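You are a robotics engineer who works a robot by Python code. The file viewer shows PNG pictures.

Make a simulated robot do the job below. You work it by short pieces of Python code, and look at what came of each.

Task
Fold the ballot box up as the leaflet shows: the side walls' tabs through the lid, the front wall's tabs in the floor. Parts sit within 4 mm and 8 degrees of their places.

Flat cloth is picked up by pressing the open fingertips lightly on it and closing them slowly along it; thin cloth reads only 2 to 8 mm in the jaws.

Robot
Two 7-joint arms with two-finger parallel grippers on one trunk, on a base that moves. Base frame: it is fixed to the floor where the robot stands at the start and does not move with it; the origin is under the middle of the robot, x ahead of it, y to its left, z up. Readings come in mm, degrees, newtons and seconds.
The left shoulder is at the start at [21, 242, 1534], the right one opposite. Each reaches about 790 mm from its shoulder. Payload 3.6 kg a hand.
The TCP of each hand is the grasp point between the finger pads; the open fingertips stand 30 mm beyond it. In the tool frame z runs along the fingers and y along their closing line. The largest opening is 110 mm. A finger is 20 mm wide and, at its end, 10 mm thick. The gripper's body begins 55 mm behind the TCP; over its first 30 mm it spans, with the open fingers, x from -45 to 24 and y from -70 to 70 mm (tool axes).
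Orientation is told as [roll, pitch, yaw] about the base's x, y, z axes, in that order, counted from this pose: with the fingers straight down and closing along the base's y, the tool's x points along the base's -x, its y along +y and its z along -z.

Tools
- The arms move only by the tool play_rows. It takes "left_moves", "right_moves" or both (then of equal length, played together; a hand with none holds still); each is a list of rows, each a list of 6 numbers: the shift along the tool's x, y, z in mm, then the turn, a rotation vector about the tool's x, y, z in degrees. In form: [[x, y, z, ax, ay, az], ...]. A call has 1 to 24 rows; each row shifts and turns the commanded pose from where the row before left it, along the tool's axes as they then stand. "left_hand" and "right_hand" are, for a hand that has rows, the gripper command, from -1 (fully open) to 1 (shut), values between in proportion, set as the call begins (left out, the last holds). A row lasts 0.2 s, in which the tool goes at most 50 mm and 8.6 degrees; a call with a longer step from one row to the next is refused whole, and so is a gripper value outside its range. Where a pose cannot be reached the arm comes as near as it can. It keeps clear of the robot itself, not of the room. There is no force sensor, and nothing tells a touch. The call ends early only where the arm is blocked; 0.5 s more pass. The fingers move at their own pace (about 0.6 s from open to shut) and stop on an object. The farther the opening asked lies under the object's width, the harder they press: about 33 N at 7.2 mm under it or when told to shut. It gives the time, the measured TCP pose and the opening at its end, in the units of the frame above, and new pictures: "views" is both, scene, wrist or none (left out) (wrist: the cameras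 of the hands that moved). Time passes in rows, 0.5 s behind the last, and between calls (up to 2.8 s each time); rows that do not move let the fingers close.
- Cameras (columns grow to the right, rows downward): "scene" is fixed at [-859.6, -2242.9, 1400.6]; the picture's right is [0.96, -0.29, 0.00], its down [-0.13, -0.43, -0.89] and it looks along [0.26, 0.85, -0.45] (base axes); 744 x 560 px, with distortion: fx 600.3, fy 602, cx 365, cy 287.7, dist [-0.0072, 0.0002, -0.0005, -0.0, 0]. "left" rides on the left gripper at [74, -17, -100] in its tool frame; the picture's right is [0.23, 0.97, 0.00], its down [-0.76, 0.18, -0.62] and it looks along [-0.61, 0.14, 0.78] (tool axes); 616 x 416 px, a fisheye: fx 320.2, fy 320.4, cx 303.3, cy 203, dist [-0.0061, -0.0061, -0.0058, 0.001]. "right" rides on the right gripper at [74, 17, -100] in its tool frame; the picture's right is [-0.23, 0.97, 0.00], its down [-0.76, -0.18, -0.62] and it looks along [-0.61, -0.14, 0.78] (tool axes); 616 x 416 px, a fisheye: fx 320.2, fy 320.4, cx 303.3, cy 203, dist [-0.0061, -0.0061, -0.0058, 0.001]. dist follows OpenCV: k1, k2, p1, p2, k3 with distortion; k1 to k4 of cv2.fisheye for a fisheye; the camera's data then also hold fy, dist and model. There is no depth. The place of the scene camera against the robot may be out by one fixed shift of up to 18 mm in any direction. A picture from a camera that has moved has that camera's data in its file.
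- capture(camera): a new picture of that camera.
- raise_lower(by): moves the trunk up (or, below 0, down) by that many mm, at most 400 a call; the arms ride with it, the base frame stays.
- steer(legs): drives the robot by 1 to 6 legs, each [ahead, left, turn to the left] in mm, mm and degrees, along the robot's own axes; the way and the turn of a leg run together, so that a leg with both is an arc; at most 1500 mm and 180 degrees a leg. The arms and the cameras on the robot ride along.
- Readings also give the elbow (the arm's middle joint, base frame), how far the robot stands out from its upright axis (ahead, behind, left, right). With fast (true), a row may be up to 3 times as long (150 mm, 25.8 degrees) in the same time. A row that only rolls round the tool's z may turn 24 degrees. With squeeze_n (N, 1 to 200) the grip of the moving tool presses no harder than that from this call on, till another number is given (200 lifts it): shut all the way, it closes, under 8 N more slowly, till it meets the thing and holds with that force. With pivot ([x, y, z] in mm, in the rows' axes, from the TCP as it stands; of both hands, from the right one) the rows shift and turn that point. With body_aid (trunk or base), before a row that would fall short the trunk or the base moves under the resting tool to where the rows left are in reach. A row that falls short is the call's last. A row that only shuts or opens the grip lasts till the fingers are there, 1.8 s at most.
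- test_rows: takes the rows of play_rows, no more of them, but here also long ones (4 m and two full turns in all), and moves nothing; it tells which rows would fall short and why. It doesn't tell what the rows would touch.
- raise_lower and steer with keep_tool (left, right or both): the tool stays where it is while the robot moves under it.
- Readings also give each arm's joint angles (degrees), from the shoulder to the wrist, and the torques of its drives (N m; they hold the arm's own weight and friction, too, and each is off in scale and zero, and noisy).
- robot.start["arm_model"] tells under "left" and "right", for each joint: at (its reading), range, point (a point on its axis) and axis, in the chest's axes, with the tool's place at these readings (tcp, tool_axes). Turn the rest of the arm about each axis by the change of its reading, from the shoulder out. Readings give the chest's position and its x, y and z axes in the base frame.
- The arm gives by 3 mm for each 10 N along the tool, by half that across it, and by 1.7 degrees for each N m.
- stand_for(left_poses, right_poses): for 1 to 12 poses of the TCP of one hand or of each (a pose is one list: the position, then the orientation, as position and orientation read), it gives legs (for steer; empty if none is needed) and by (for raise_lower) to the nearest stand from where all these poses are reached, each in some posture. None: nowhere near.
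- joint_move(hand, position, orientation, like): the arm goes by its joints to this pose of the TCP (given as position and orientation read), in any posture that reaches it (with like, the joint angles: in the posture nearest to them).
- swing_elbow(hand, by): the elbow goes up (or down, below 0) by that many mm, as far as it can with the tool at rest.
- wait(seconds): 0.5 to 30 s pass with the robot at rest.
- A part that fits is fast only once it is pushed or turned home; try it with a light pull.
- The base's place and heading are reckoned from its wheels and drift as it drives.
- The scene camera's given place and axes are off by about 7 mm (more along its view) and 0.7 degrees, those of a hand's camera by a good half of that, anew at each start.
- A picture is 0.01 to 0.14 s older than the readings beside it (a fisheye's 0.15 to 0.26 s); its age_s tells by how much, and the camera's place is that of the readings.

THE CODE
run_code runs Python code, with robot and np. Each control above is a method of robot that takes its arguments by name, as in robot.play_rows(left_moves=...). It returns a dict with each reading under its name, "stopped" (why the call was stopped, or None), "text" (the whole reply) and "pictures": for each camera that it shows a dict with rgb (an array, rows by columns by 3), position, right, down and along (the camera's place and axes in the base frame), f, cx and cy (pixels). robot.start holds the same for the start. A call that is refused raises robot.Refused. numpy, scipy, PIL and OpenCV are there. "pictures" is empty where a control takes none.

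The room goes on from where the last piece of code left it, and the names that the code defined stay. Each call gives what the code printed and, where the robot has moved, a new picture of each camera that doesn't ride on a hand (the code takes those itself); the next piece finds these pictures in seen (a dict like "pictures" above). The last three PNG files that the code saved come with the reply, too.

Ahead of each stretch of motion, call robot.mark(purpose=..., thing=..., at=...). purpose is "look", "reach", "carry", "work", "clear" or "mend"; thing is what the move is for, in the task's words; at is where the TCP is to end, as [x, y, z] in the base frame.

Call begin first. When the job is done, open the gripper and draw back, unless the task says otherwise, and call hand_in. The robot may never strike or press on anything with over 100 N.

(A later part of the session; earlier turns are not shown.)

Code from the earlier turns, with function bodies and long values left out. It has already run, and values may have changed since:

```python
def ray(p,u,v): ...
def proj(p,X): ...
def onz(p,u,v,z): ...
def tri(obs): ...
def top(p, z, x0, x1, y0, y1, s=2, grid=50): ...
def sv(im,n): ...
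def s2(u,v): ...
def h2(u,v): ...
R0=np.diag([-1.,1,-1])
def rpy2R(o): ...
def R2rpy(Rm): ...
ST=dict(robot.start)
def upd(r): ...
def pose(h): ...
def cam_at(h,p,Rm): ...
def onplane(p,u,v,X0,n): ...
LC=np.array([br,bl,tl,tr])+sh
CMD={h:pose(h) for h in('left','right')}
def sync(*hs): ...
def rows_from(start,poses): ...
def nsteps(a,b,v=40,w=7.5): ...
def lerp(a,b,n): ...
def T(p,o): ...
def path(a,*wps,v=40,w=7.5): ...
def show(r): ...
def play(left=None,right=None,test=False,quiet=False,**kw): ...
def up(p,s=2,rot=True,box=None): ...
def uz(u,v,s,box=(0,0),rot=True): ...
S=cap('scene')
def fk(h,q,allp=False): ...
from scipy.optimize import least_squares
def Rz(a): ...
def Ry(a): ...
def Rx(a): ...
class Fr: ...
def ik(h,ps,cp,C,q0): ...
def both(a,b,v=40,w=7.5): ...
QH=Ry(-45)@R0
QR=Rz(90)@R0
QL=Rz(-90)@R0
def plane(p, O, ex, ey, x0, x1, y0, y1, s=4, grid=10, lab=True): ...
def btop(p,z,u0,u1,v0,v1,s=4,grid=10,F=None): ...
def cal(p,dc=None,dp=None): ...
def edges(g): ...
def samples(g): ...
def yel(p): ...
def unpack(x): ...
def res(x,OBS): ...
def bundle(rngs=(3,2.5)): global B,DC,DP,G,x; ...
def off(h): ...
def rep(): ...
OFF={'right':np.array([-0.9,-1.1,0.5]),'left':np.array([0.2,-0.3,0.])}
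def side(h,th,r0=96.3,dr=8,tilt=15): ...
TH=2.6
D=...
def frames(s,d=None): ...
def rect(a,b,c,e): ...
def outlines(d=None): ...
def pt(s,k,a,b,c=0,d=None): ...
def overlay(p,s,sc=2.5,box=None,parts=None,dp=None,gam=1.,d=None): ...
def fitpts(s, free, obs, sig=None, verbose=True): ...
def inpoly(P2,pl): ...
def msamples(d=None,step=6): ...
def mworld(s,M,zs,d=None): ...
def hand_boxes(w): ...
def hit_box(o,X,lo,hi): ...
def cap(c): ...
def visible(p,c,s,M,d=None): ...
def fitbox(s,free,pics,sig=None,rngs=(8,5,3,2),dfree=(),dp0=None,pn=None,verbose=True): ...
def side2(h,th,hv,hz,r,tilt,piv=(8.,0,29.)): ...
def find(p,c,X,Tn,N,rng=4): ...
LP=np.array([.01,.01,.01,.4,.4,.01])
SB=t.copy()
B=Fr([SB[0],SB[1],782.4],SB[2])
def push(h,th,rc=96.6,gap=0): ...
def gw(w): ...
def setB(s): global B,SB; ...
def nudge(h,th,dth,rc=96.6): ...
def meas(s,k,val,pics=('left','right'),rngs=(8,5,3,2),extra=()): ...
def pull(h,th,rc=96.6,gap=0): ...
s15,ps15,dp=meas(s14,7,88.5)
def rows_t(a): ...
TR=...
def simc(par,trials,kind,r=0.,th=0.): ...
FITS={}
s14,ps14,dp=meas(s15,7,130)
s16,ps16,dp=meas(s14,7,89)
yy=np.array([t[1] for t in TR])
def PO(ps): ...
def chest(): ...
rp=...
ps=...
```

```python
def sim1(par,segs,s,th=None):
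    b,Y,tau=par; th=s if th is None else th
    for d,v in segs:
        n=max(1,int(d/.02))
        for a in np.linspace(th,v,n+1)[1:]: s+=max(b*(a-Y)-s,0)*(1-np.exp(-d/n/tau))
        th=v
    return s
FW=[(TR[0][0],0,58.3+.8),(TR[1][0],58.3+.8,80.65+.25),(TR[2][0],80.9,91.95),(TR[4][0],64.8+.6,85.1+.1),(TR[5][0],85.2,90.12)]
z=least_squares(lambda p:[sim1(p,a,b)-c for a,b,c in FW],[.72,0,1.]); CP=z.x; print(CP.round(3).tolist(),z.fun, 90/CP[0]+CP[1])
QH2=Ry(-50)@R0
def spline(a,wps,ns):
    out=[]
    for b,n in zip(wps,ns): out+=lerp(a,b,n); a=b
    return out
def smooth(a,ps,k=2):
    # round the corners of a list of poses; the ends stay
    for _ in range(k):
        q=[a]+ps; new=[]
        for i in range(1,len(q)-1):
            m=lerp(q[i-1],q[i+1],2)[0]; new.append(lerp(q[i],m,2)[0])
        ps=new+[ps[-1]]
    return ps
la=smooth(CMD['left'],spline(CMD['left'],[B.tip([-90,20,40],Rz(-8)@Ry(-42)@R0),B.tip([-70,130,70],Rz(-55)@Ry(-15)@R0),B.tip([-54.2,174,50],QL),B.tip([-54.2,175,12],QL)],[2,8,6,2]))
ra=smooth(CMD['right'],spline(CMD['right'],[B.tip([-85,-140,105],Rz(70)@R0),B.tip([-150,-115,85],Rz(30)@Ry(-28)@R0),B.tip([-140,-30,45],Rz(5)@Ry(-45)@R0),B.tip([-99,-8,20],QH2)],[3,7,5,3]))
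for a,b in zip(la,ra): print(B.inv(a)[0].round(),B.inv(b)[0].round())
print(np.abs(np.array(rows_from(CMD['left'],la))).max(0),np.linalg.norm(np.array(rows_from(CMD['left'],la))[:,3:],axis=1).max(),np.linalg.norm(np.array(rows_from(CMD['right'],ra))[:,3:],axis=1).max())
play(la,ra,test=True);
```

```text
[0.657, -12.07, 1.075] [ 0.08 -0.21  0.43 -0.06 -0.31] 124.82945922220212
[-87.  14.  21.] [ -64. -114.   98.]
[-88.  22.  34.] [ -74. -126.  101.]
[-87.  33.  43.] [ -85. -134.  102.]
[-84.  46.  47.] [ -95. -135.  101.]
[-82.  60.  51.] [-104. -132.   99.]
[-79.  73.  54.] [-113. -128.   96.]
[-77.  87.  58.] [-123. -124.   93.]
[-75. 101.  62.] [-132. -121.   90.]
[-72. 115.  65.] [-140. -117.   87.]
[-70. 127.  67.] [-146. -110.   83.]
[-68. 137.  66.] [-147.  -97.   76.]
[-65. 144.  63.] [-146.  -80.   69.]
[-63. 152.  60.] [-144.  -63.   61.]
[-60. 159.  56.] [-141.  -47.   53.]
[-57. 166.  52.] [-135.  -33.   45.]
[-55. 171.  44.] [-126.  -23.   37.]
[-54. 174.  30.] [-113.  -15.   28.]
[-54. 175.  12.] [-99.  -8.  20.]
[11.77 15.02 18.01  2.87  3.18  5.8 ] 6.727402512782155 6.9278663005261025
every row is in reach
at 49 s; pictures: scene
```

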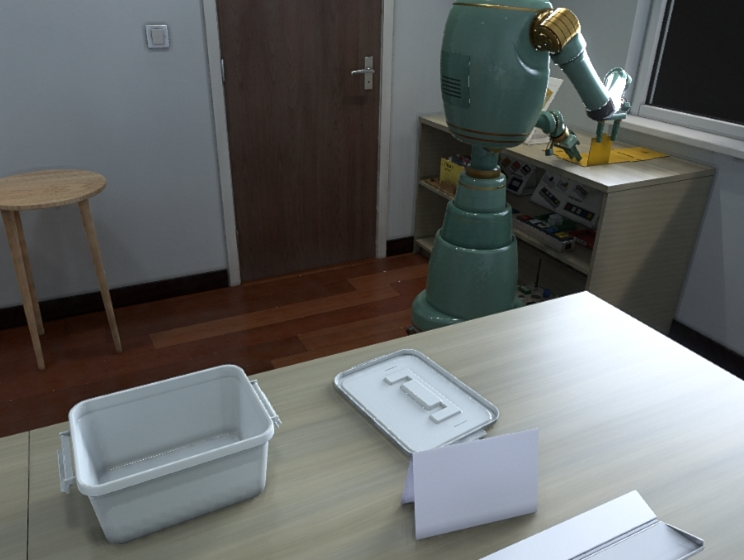

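```python
def boxpts(lo,hi,st=6):
    ax=[np.linspace(a,b,max(2,int((b-a)/st)+1)) for a,b in zip(lo,hi)]; Gd=np.stack(np.meshgrid(*ax,indexing='ij'),-1).reshape(-1,3)
    return Gd[(np.isclose(Gd,lo)|np.isclose(Gd,hi)).any(1)]
def hand_parts(h,w):
    cy=-17 if h=='left' else 17
    return {'f+':((-10,w/2,8),(10,w/2+10,30)),'f-':((-10,-w/2-10,8),(10,-w/2,30)),'F+':((-11,w/2,-55),(11,w/2+15,8)),'F-':((-11,-w/2-15,-55),(11,-w/2,8)),
      'body':((-45,-64,-85),(24,64,-55)),'hous':((-45,-64,-120),(36,64,-85)),'cam':((58,cy-17,-128),(94,cy+17,-86)),'brk':((30,cy-10,-140),(70,cy+10,-115)),'wrist':((-42,-42,-235),(42,42,-120))}
_hp={}
def hand_pts(h,w):
    k=(h,round(w))
    if k not in _hp: _hp[k]={n:boxpts(lo,hi,4 if n[0] in'fF' else 8) for n,(lo,hi) in hand_parts(h,w).items()}
    return _hp[k]
def dbox(X,lo,hi):
    q=np.maximum(np.array(lo)-X,X-np.array(hi)); return np.linalg.norm(np.maximum(q,0),axis=1)+np.minimum(q.max(1),0)
def panel_boxes():
    d=D;h=TH/2
    return [('floor',(d['uf'],-d['a'],-h),(0,d['a'],h)),('left',(d['u0'],0,-h),(d['u1'],d['hw'],h)),('left',(d['uc']-17,d['hw'],-h),(d['uc']+17,d['ht'],h)),
     ('right',(d['u0'],-d['hw'],-h),(d['u1'],0,h)),('right',(d['uc']-17,-d['ht'],-h),(d['uc']+17,-d['hw'],h)),('back',(0,-d['ab'],-h),(d['hb'],d['ab'],h)),('lid',(0,-d['al'],-h),(d['ll'],d['al'],h)),('front',(0,-d['ab'],-h),(d['hf']+2,d['ab'],h))]
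SHF=Fr([563,-546,780],8.7)   # shelf's front right corner
LO=np.array([591,40,781.]); LX=(LC[1]-LC[0])/np.linalg.norm(LC[1]-LC[0]); LY=LC[3]-LC[0]; LY-=LX*(LY@LX); LY/=np.linalg.norm(LY); LQ=np.c_[LX,LY,np.cross(LX,LY)]
def clear(h,ps,w,s,other=None):
    out={}; F=frames(s)
    for n,Pp in hand_pts(h,w).items():
        X=ps[0]+Pp@ps[1].T
        def put(k,v):
            if k not in out or v<out[k][0]: out[k]=(round(float(v),1),n)
        for k,lo,hi in panel_boxes(): put(k,dbox((X-F[k][0])@F[k][1],lo,hi).min())
        put('shelf',dbox(SHF.l(X),(0,0,-500),(540,1300,0)).min()); put('leaflet',dbox((X-LO)@LQ,(0,0,-3),(425,310,3)).min())
        if other:
            oh,op,ow=other
            for m,(lo,hi) in hand_parts(oh,ow).items(): put('hand',dbox((X-op[0])@op[1],lo,hi).min())
    return out
def check(h,pss,w,s,others=None,thr=12):
    for i,ps in enumerate(pss):
        si=s[i] if np.ndim(s)==2 else s
        o=None if others is None else (others[0],others[1][min(i,len(others[1])-1)],others[2])
        c={k:v for k,v in clear(h,ps,w,si,o).items() if v[0]<(thr if k not in('hand','leaflet') else 2*thr)}
        if c: print(h,i,B.inv(ps)[0].round(),c)
check('left',la,110,SB,('right',ra,62)); check('right',ra,62,SB)
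```

```text
left 17 [-54. 175.  12.] {'leaflet': (20.3, 'cam')}
at 49 s; pictures: none, as the robot has not moved
```

```python
hr=B.tip([-97.5,-8,4.2],QH2)
ra2=ra+[B.tip([-98,-8,11],QH2),hr]
robot.mark(purpose='reach',thing='left side wall',at=list(la[-1][0]))
play(la,ra2,left_hand=-1,quiet=True); rep()
Lp=cap('left');Rp=cap('right')
s17,dp,_=fitbox(SB,[0,1,2,7],[Lp,Rp],rngs=(14,8,5,3,2))
sl,_,_=fitbox(s17,[0,1,2,3],[Lp],pn=LP,sig=[10,10,3,5],rngs=(5,3,2))
Bl=Fr([sl[0],sl[1],sl[3]],sl[2]); print(Bl.inv(Lp['pose'])[0],R2rpy(Bl.inv(Lp['pose'])[1]))
sv(overlay(Lp,s17,dp=dp[0]),'l.png'); sv(overlay(Rp,s17,dp=dp[1]),'r.png')
```

```text
left tip [-53.64 176.21  11.2 ] [ -0.1    0.1  -89.96] cmd [-54.2 175.   12. ] [  0.   0. -90.] w 109.6 tq [13.92, 0.57, 6.18, 2.18, 0.06, -0.05, -0.04]
  right tip [-96.29  -6.13   8.8 ] [ -0.   -50.7    0.04] cmd [-97.5  -8.    4.2] [ -0. -50.   0.] w 62.1 tq [1.66, -3.67, -0.17, 1.99, 0.77, 0.02, 0.13]
state [ 744.87 -227.15    6.2   782.2     0.      0.      0.     89.39    0.
    0.      0.  ] sd [1.65 2.64 0.31 0.43] med 0.19 {}
   left dp [-1.2  -1.77 -2.11 -0.11 -0.16 -0.23] {'floor': 0, 'left': 45, 'right': 0, 'back': 0, 'lid': 5, 'front': 27}
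   right dp [ 1.17  1.32  0.2  -0.15  0.29 -0.03] {'floor': 41, 'left': 42, 'right': 6, 'back': 4, 'lid': 0, 'front': 0}
state [ 746.71 -225.1     6.43  784.34    0.      0.      0.     89.39    0.
    0.      0.  ] sd [0.12 0.13 0.05 0.18] med 0.11 {}
   left dp [-0.   -0.   -0.   -0.16 -0.16 -0.  ] {'floor': 0, 'left': 44, 'right': 0, 'back': 0, 'lid': 7, 'front': 29}
[-57.67 171.18   9.26] [ -0.1    0.1  -89.63]
at 54 s; pictures: scene, l.png, r.png
```

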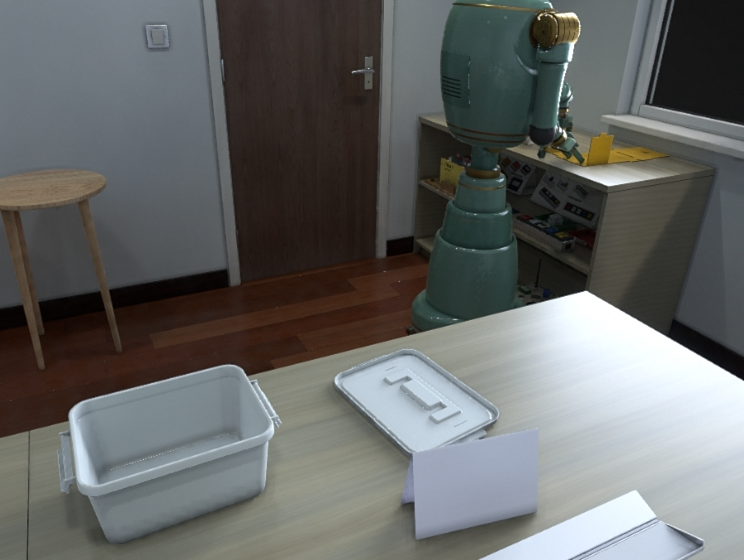

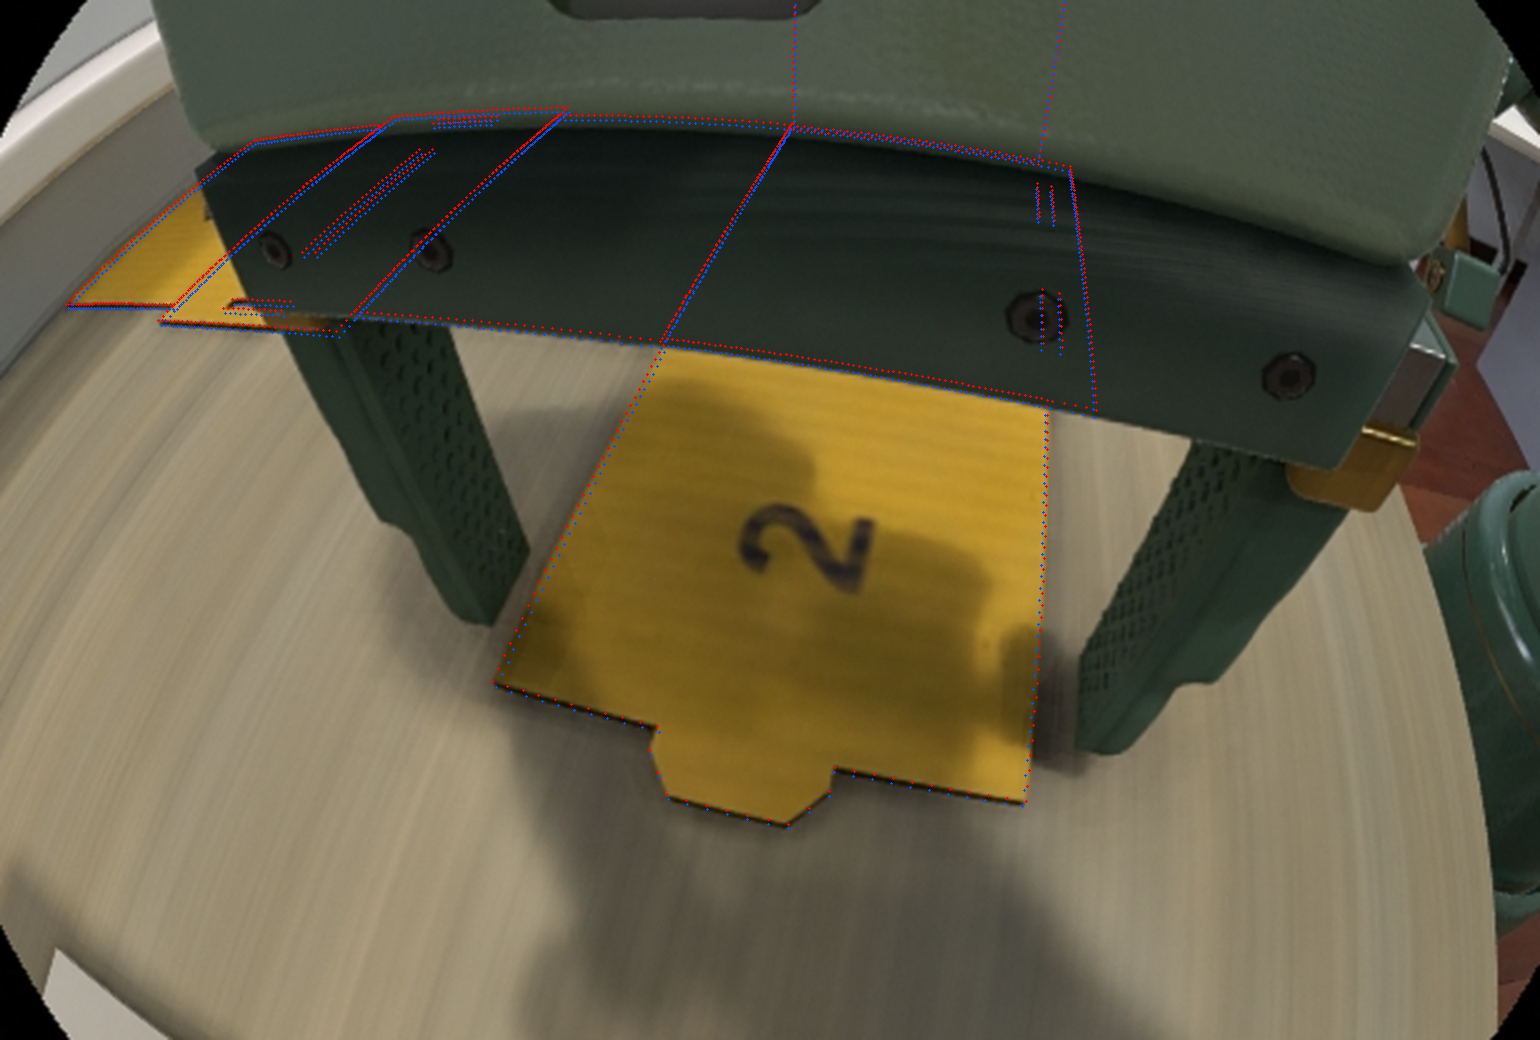

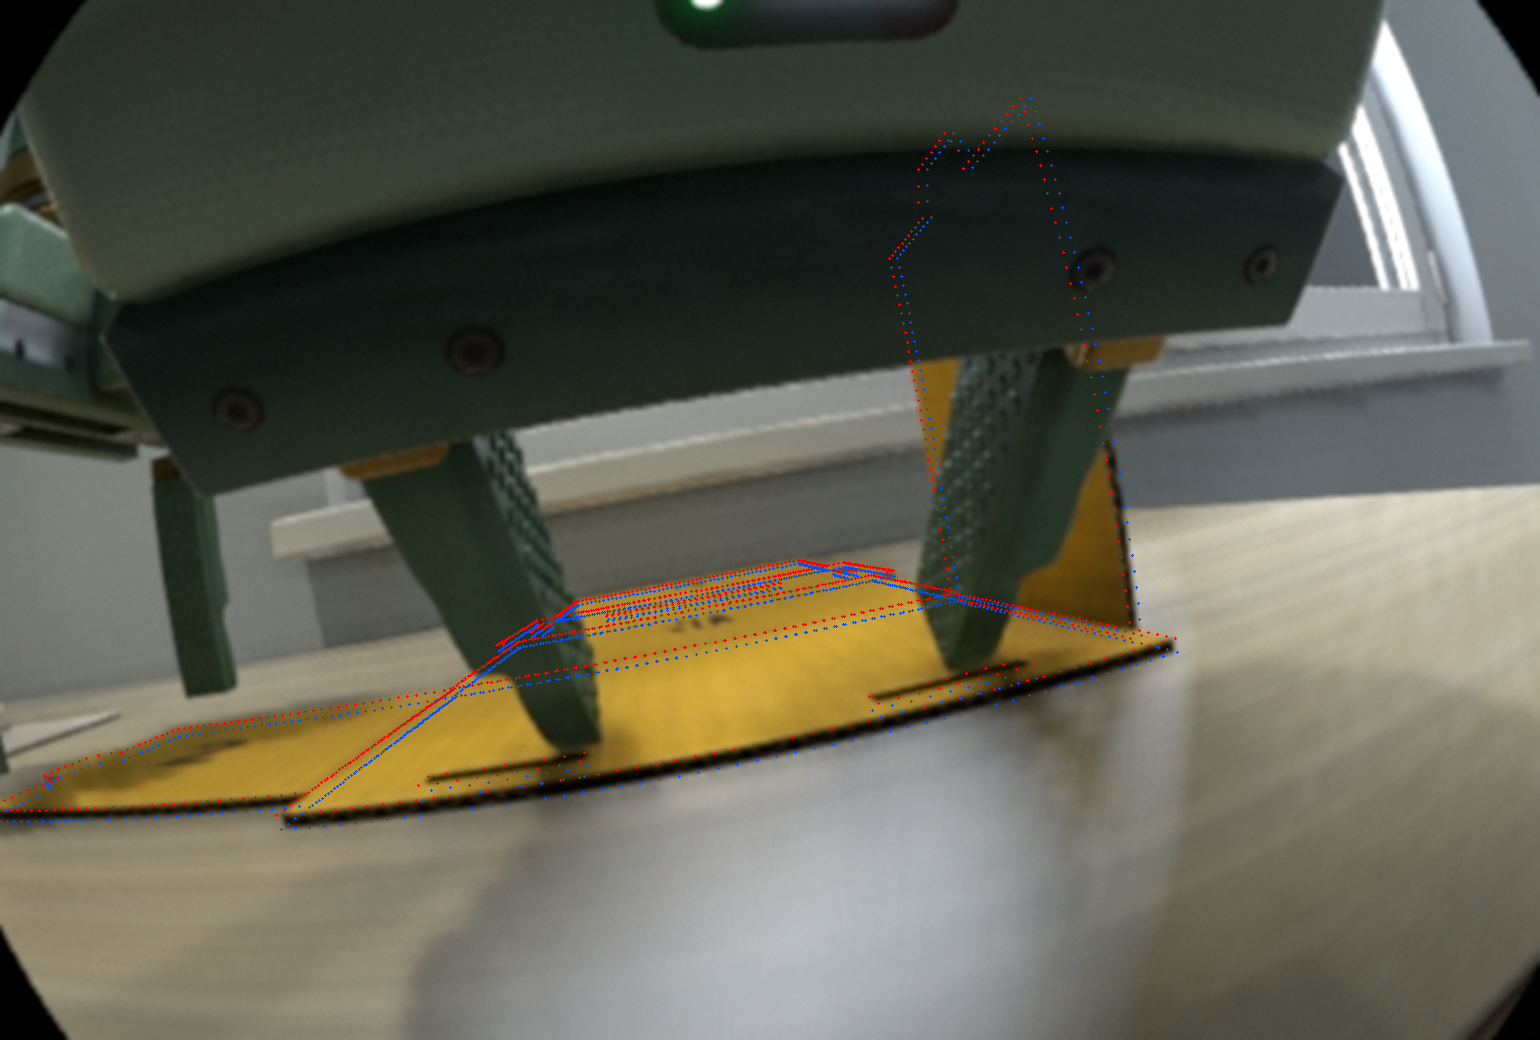

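```python
B=Fr([sl[0],sl[1],782.4],sl[2]); SB=sl.copy(); SB[3]=782.4; SB[7]=90.1
OFF['left']=B.inv(pose('left'))[0]-B.inv(CMD['left'])[0]; print(OFF['left'])
pl0=B.tip(np.array([-54.25,176,4])-OFF['left'],QL); pl=B.tip(np.array([-54.25,176,-3.6])-OFF['left'],QL)
robot.mark(purpose='reach',thing='left side wall',at=list(pl[0]))
play(lerp(CMD['left'],pl0,2)+lerp(pl0,pl,2),None,quiet=True); rep()
Lp=cap('left'); t,_,_=fitbox(sl,[0,1,2,3],[Lp],pn=LP,sig=[10,10,3,5],rngs=(5,3,2))
Bl=Fr([t[0],t[1],t[3]],t[2]); e=Bl.inv(Lp['pose'])[0]; print(e)
if abs(e[0]+54.25)<1.8 and e[2]<-1.2:
    robot.mark(purpose='work',thing='left side wall',at=list(pl[0]))
    play([pl],None,left_hand=1,squeeze_n=12,quiet=True); rep()
sv(up(cap('left'),2.5),'l.png')
```

```text
[ 0.55  1.21 -0.8 ]
  left tip [-54.77 176.39  -2.1 ] [ -0.1    0.1  -90.03] cmd [-54.8  174.79  -2.8 ] [  0.   0. -90.] w 109.6 tq [11.98, 0.56, 4.79, 2.39, -0.14, 0.34, -0.08]
  right tip [-99.74 -11.15   8.7 ] [ -0.   -50.7    0.37] cmd [-100.47  -13.28    4.2 ] [  0.   -50.     0.33] w 62.1 tq [1.78, -3.47, 0.05, 2.71, 0.73, -0.17, 0.08]
state [ 745.06 -226.16    6.51  783.36    0.      0.      0.     89.39    0.
    0.      0.  ] sd [0.15 0.12 0.06 0.22] med 0.16 {}
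   left dp [ 0.    0.    0.   -0.08 -0.18  0.  ] {'floor': 0, 'left': 34, 'right': 0, 'back': 0, 'lid': 4, 'front': 26}
[-52.75 177.33  -3.06]
  left tip [-54.43 176.21  -2.1 ] [  0.     0.   -90.13] cmd [-54.8  174.79  -2.8 ] [  0.   0. -90.] w 105.5 tq [12.03, 0.49, 4.81, 1.96, -0.04, 0.21, -0.07]
  right tip [-99.74 -11.15   8.7 ] [ -0.   -50.7    0.37] cmd [-100.47  -13.28    4.2 ] [  0.   -50.     0.33] w 62.1 tq [2.03, -3.42, 0.06, 2.57, 0.74, -0.13, 0.08]
at 56 s; pictures: scene, l.png
```

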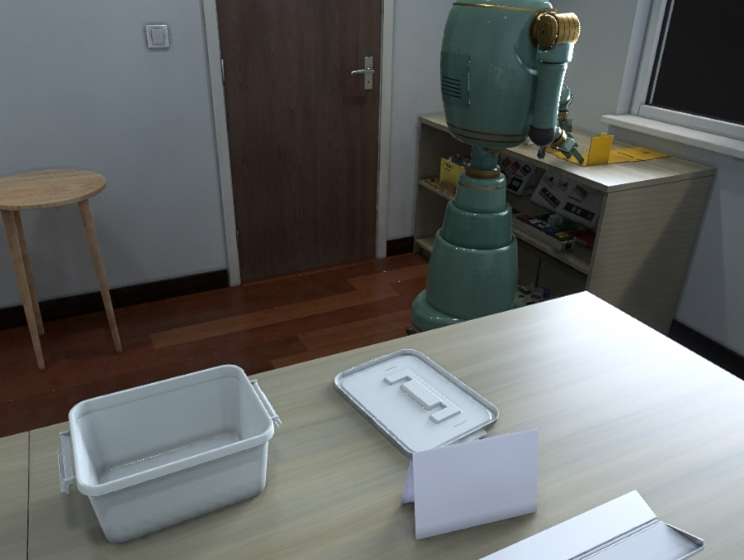

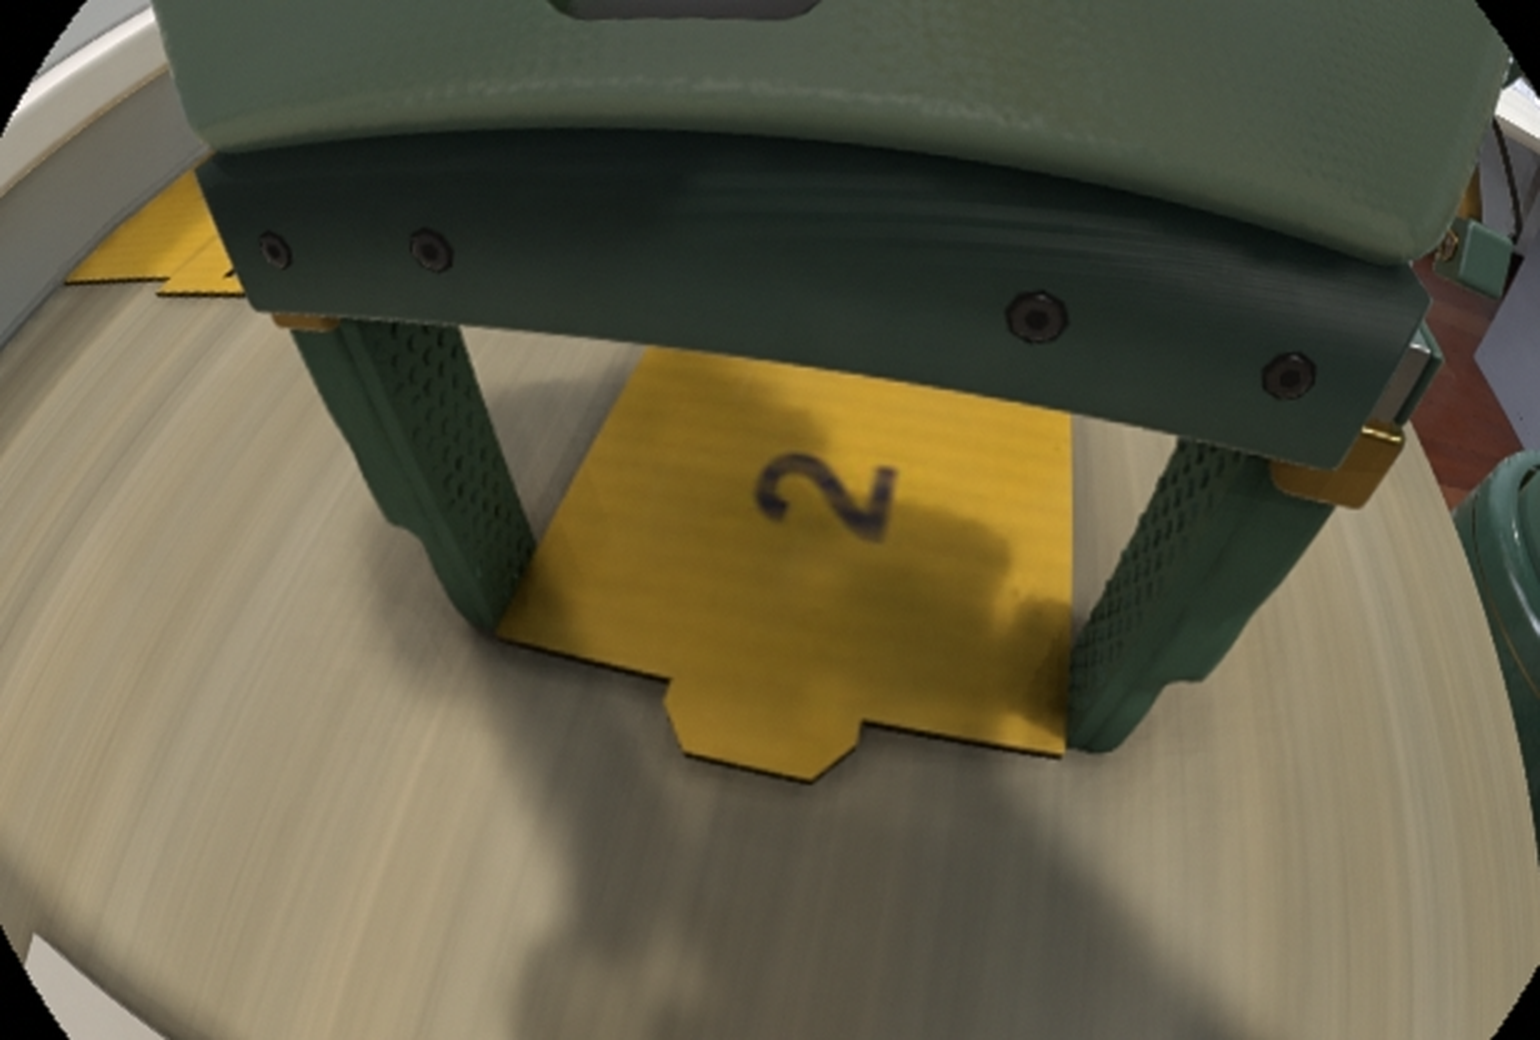

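```python
def sideL(th):
    t=np.radians(th); tilt=15*np.clip(th/100,0,1); Q=B.R@Rx(tilt*1)@QL if False else B.R@Rx(+tilt)@QL
    Q=B.R@Rx(+tilt)@QL
    r=105.2-1.0*np.clip(th/60,0,1)
    p=B.w(np.array([-54.4,79.0+r*np.cos(t),-1.0+r*np.sin(t)])-OFF['left']); return (p-Q@np.array([8,0,29.]),Q)
print(B.inv(sideL(0))[0],B.inv(CMD['left'])[0],B.inv(sideL(100))[1][:,2])
ths=[2,6,12,20,29,39,49,59,69,79,89,99,108,116,122,125]
ps=[sideL(a) for a in ths]; ss=np.array([SB]*len(ths)); ss[:,6]=ths
check('left',ps[::3],105.6,ss[::3],('right',[pose('right')],62),thr=8)
play(ps,None,test=True);
```

```text
[-54.95 174.99  -1.2 ] [-54.8  174.79  -2.8 ] [ 0.    0.26 -0.97]
left 0 [-55. 175.   2.] {'left': (-0.6, 'f+'), 'shelf': (4.8, 'f-'), 'leaflet': (15.5, 'cam')}
left 1 [-55. 168.  34.] {'left': (-0.6, 'f+')}
left 2 [-55. 138.  77.] {'left': (-0.6, 'f+')}
left 3 [-55.  90.  99.] {'left': (-0.6, 'f+')}
left 4 [-55.  38.  96.] {'left': (-0.6, 'f+')}
left 5 [-55.  11.  82.] {'left': (-0.6, 'f+'), 'hand': (14.6, 'F-')}
every row is in reach
at 56 s; pictures: scene
```

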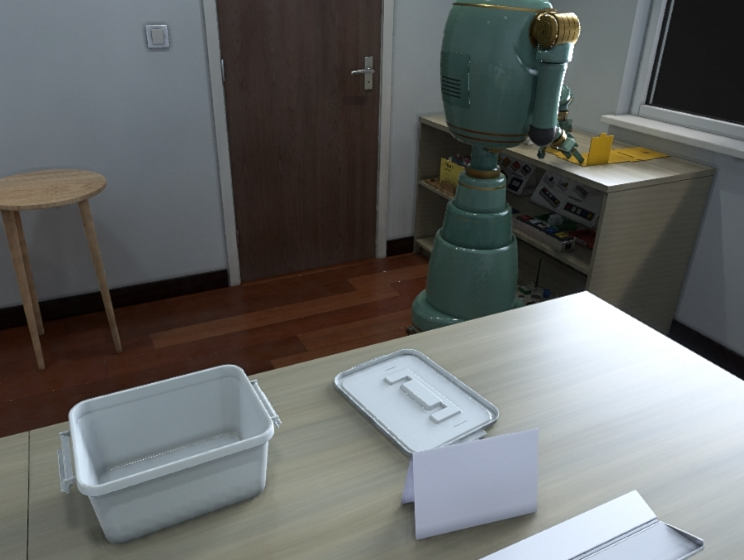

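```python
robot.mark(purpose='work',thing='left side wall',at=list(ps[-1][0]))
t0_=ST['t']; play(ps,None,quiet=True); rep(); print(ST['t']-t0_); t1_=ST['t']
s18,ps18,dp=meas(SB,6,125,rngs=(12,8,5,3,2),extra=(7,))
sv(overlay(ps18[0],s18,dp=dp[0]),'l.png'); sv(overlay(ps18[1],s18,dp=dp[1]),'r.png')
```

```text
left tip [-55.43  10.76  83.96] [  0.3   15.3  -89.73] cmd [-54.95  10.55  82.12] [  0.  15. -90.] w 105.5 tq [12.72, -3.04, 4.99, 2.17, 0.35, -0.08, -0.36]
  right tip [-99.25 -12.21   8.  ] [ -0.   -50.7    0.37] cmd [-100.47  -13.28    4.2 ] [  0.   -50.     0.33] w 62.1 tq [1.73, -3.25, -0.03, 2.51, 0.78, -0.12, 0.07]
3.5
meas [ 746.13 -228.56    6.17  782.4     0.      0.    121.47   88.71    0.
    0.      0.  ] [('left', [121.53, 84.74]), ('right', [121.73, 89.07])]
at 59 s; pictures: scene, l.png, r.png
```

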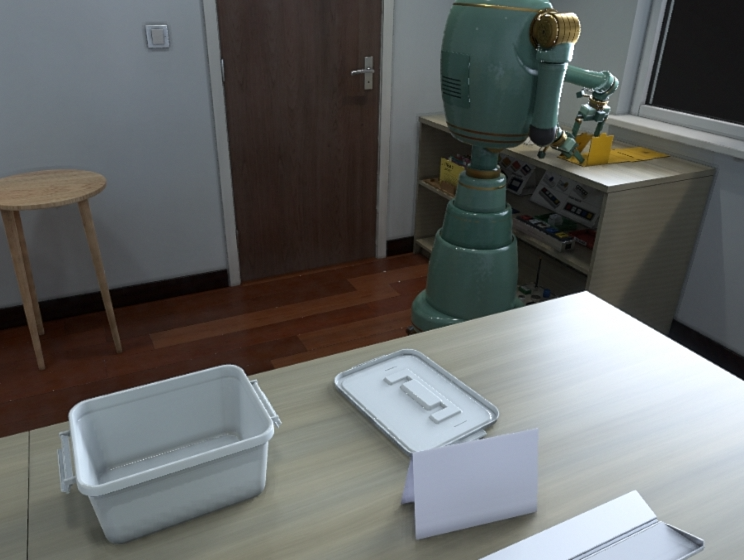

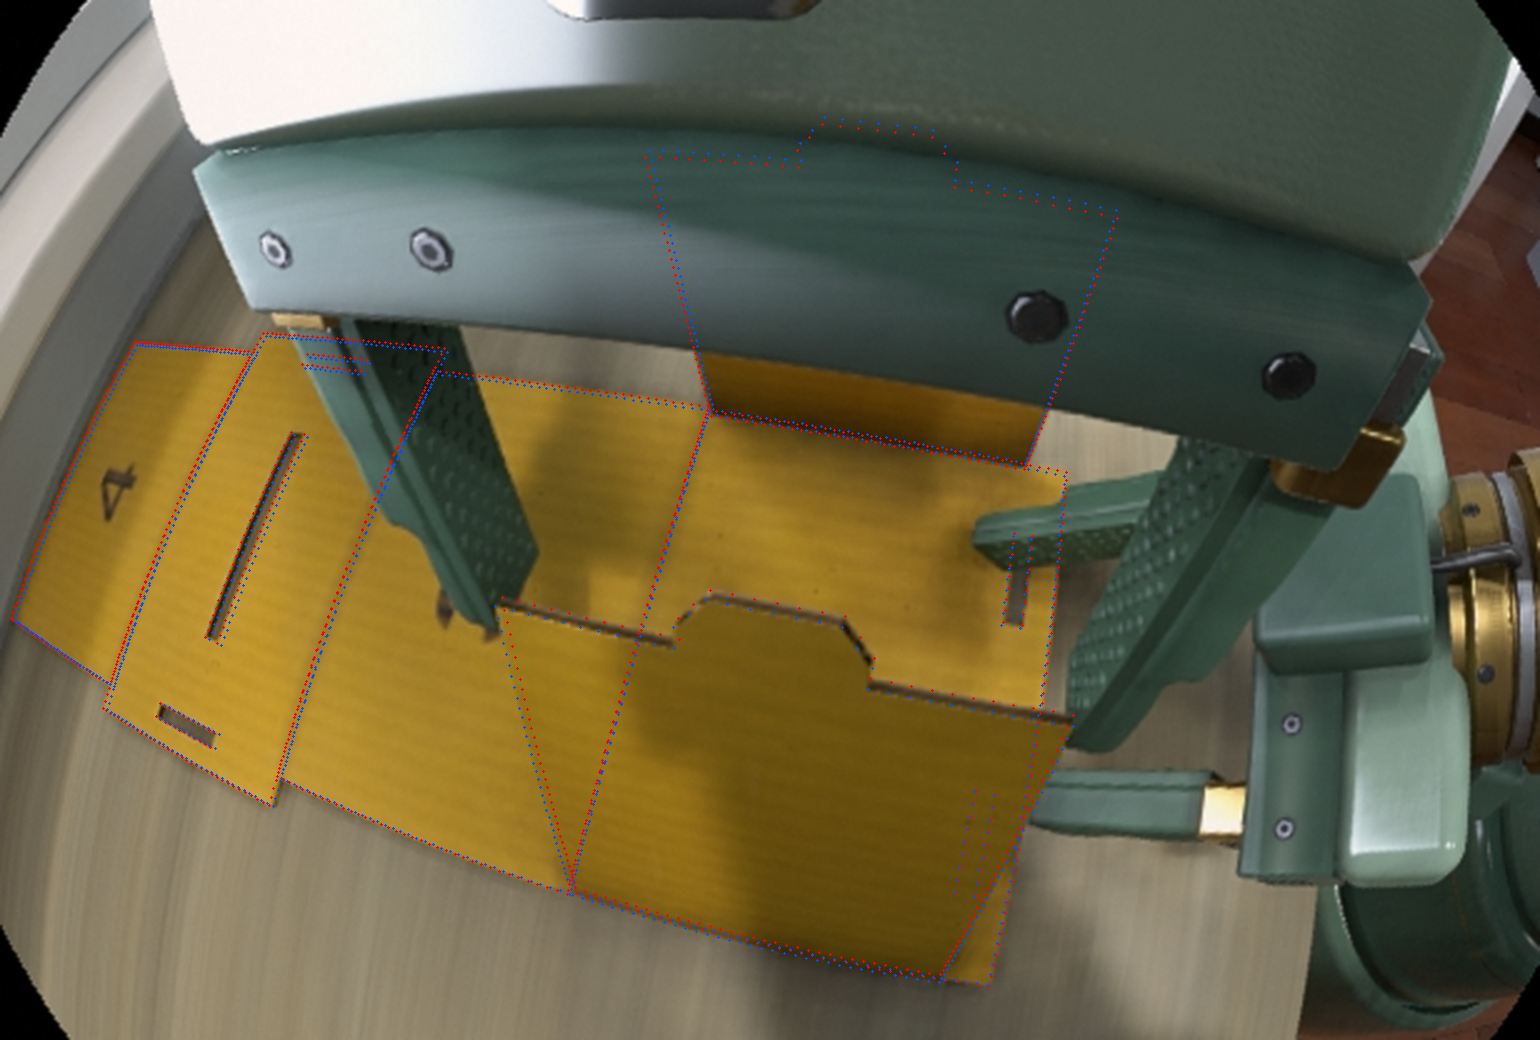

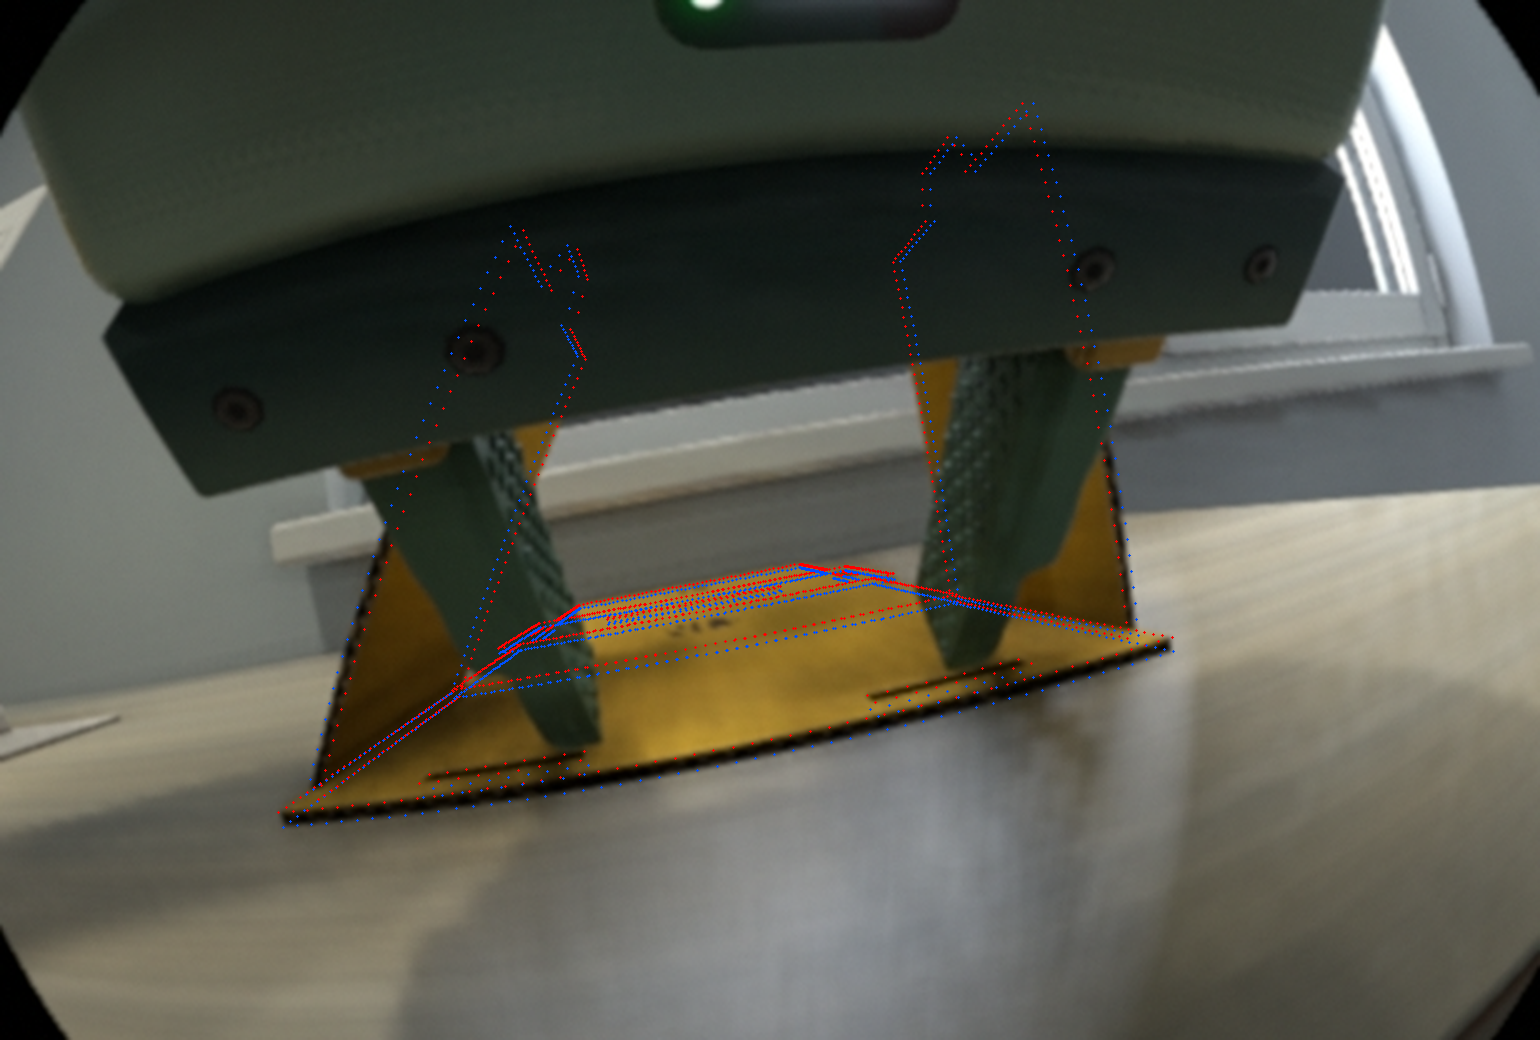

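```python
def fixd(segs): return [(d-0.15 if d>=0.5 else d,v) for d,v in segs]
FW2=[(fixd(a),b,c) for a,b,c in FW]
z=least_squares(lambda p:[sim1(p,a,b)-c for a,b,c in FW2],[.72,0,1.]); CP2=z.x; print(CP2.round(3).tolist(),z.fun, 90/CP2[0]+CP2[1])
z=least_squares(lambda p:[sim1([p[0],0,p[1]],a,b)-c for a,b,c in FW2],[.72,1.]); CP3=[z.x[0],0,z.x[1]]; print(CP3,z.fun, 90/CP3[0])
HL=rows_t([a*121.6/125 for a in ths])+[(.35+ST['t']-t1_,121.6)]
a,b=sideL(121.6),sideL(126.3); tgt=(CMD['left'][0]+b[0]-a[0],CMD['left'][1])
t0_=ST['t']; play([tgt],None,quiet=True); rep(); dt=ST['t']-t0_; print(dt)
s19,ps19,dp=meas(s18,6,126,rngs=(8,5,3,2))
HL+=[(.2,s19[6]),(dt-.2,s19[6])]
for w_ in(0,.5,1,1.5,2,2.5,3,4): print(w_,[round(sim1(c,HL+[(w_+.2,s19[6])],0),2) for c in(CP2,CP3)])
```

```text
[0.653, -13.832, 1.001] [ 0.06 -0.16  0.31 -0.06 -0.19] 124.01873829685424
[np.float64(0.7122354412160286), 0, np.float64(0.7884137012718391)] [-0.22  0.05  0.24  0.45 -0.67] 126.36270928379994
  left tip [-55.04   4.02  77.85] [  0.3   15.2  -89.93] cmd [-54.95   3.46  77.35] [  0.  15. -90.] w 105.3 tq [12.74, -2.23, 4.38, 1.66, 0.3, -0.29, -0.14]
  right tip [-99.27 -12.31   8.  ] [ -0.   -50.7    0.37] cmd [-100.47  -13.28    4.2 ] [  0.   -50.     0.33] w 62.1 tq [1.71, -3.15, -0.11, 2.57, 0.77, -0.14, 0.08]
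1.0999999999999943
meas [ 746.59 -227.39    6.33  782.4     0.      0.    127.93   88.71    0.
    0.      0.  ] [('left', [128.01]), ('right', [127.8])]
0 [np.float64(86.92), np.float64(87.8)]
0.5 [np.float64(89.14), np.float64(89.36)]
1 [np.float64(90.48), np.float64(90.18)]
1.5 [np.float64(91.3), np.float64(90.62)]
2 [np.float64(91.79), np.float64(90.85)]
2.5 [np.float64(92.09), np.float64(90.98)]
3 [np.float64(92.27), np.float64(91.04)]
4 [np.float64(92.45), np.float64(91.1)]
at 60 s; pictures: scene
```

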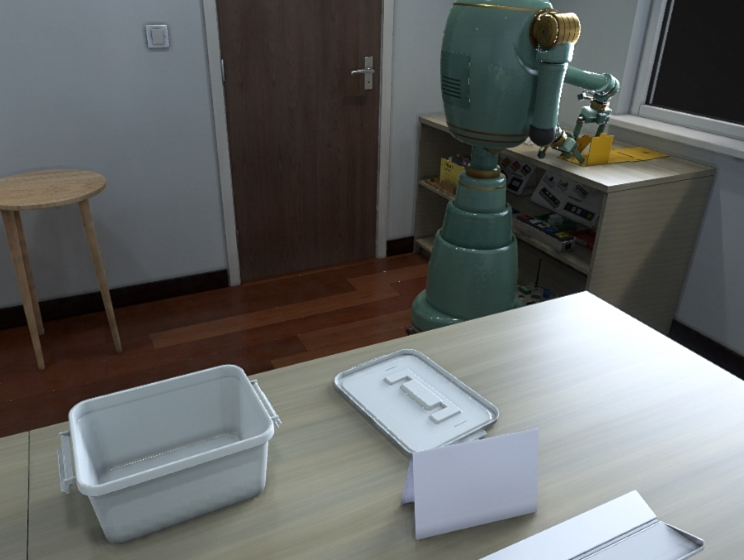

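```python
tprev=ST['t']; cap('left'); gap=ST['t']-tprev
pred=np.mean([sim1(c,HL+[(gap+.2,s19[6])],0) for c in(CP2,CP3)]); print('gap',gap,'pred',pred)
if pred<88.0:
    upd(robot.wait(seconds=0.5)); gap=ST['t']-tprev; print(gap,[sim1(c,HL+[(gap+.2,s19[6])],0) for c in(CP2,CP3)])
play([CMD['left']],None,left_hand=-1,quiet=True); rep()
s20,ps20,dp=meas(s19,6,89.5,rngs=(14,8,5,3,2))
sv(overlay(ps20[0],s20,dp=dp[0]),'l.png'); sv(overlay(ps20[1],s20,dp=dp[1]),'r.png')
```

```text
gap 0.0 pred 87.36183763633369
0.5 [np.float64(89.1374269786652), np.float64(89.35764755913904)]
  left tip [-56.41   5.    74.96] [ -0.2   15.3  -89.93] cmd [-54.95   3.46  77.35] [  0.  15. -90.] w 110.0 tq [14.94, -4.02, 5.38, 1.66, -0.06, -0.23, -0.16]
  right tip [-99.23 -12.01   8.  ] [ -0.   -50.7    0.37] cmd [-100.47  -13.28    4.2 ] [  0.   -50.     0.33] w 62.1 tq [2.17, -3.37, -0.03, 2.04, 0.76, -0.1, 0.1]
meas [ 746.38 -227.12    6.35  782.4     0.      0.     88.89   88.71    0.
    0.      0.  ] [('left', [88.89]), ('right', [88.85])]
at 61 s; pictures: scene, l.png, r.png
```

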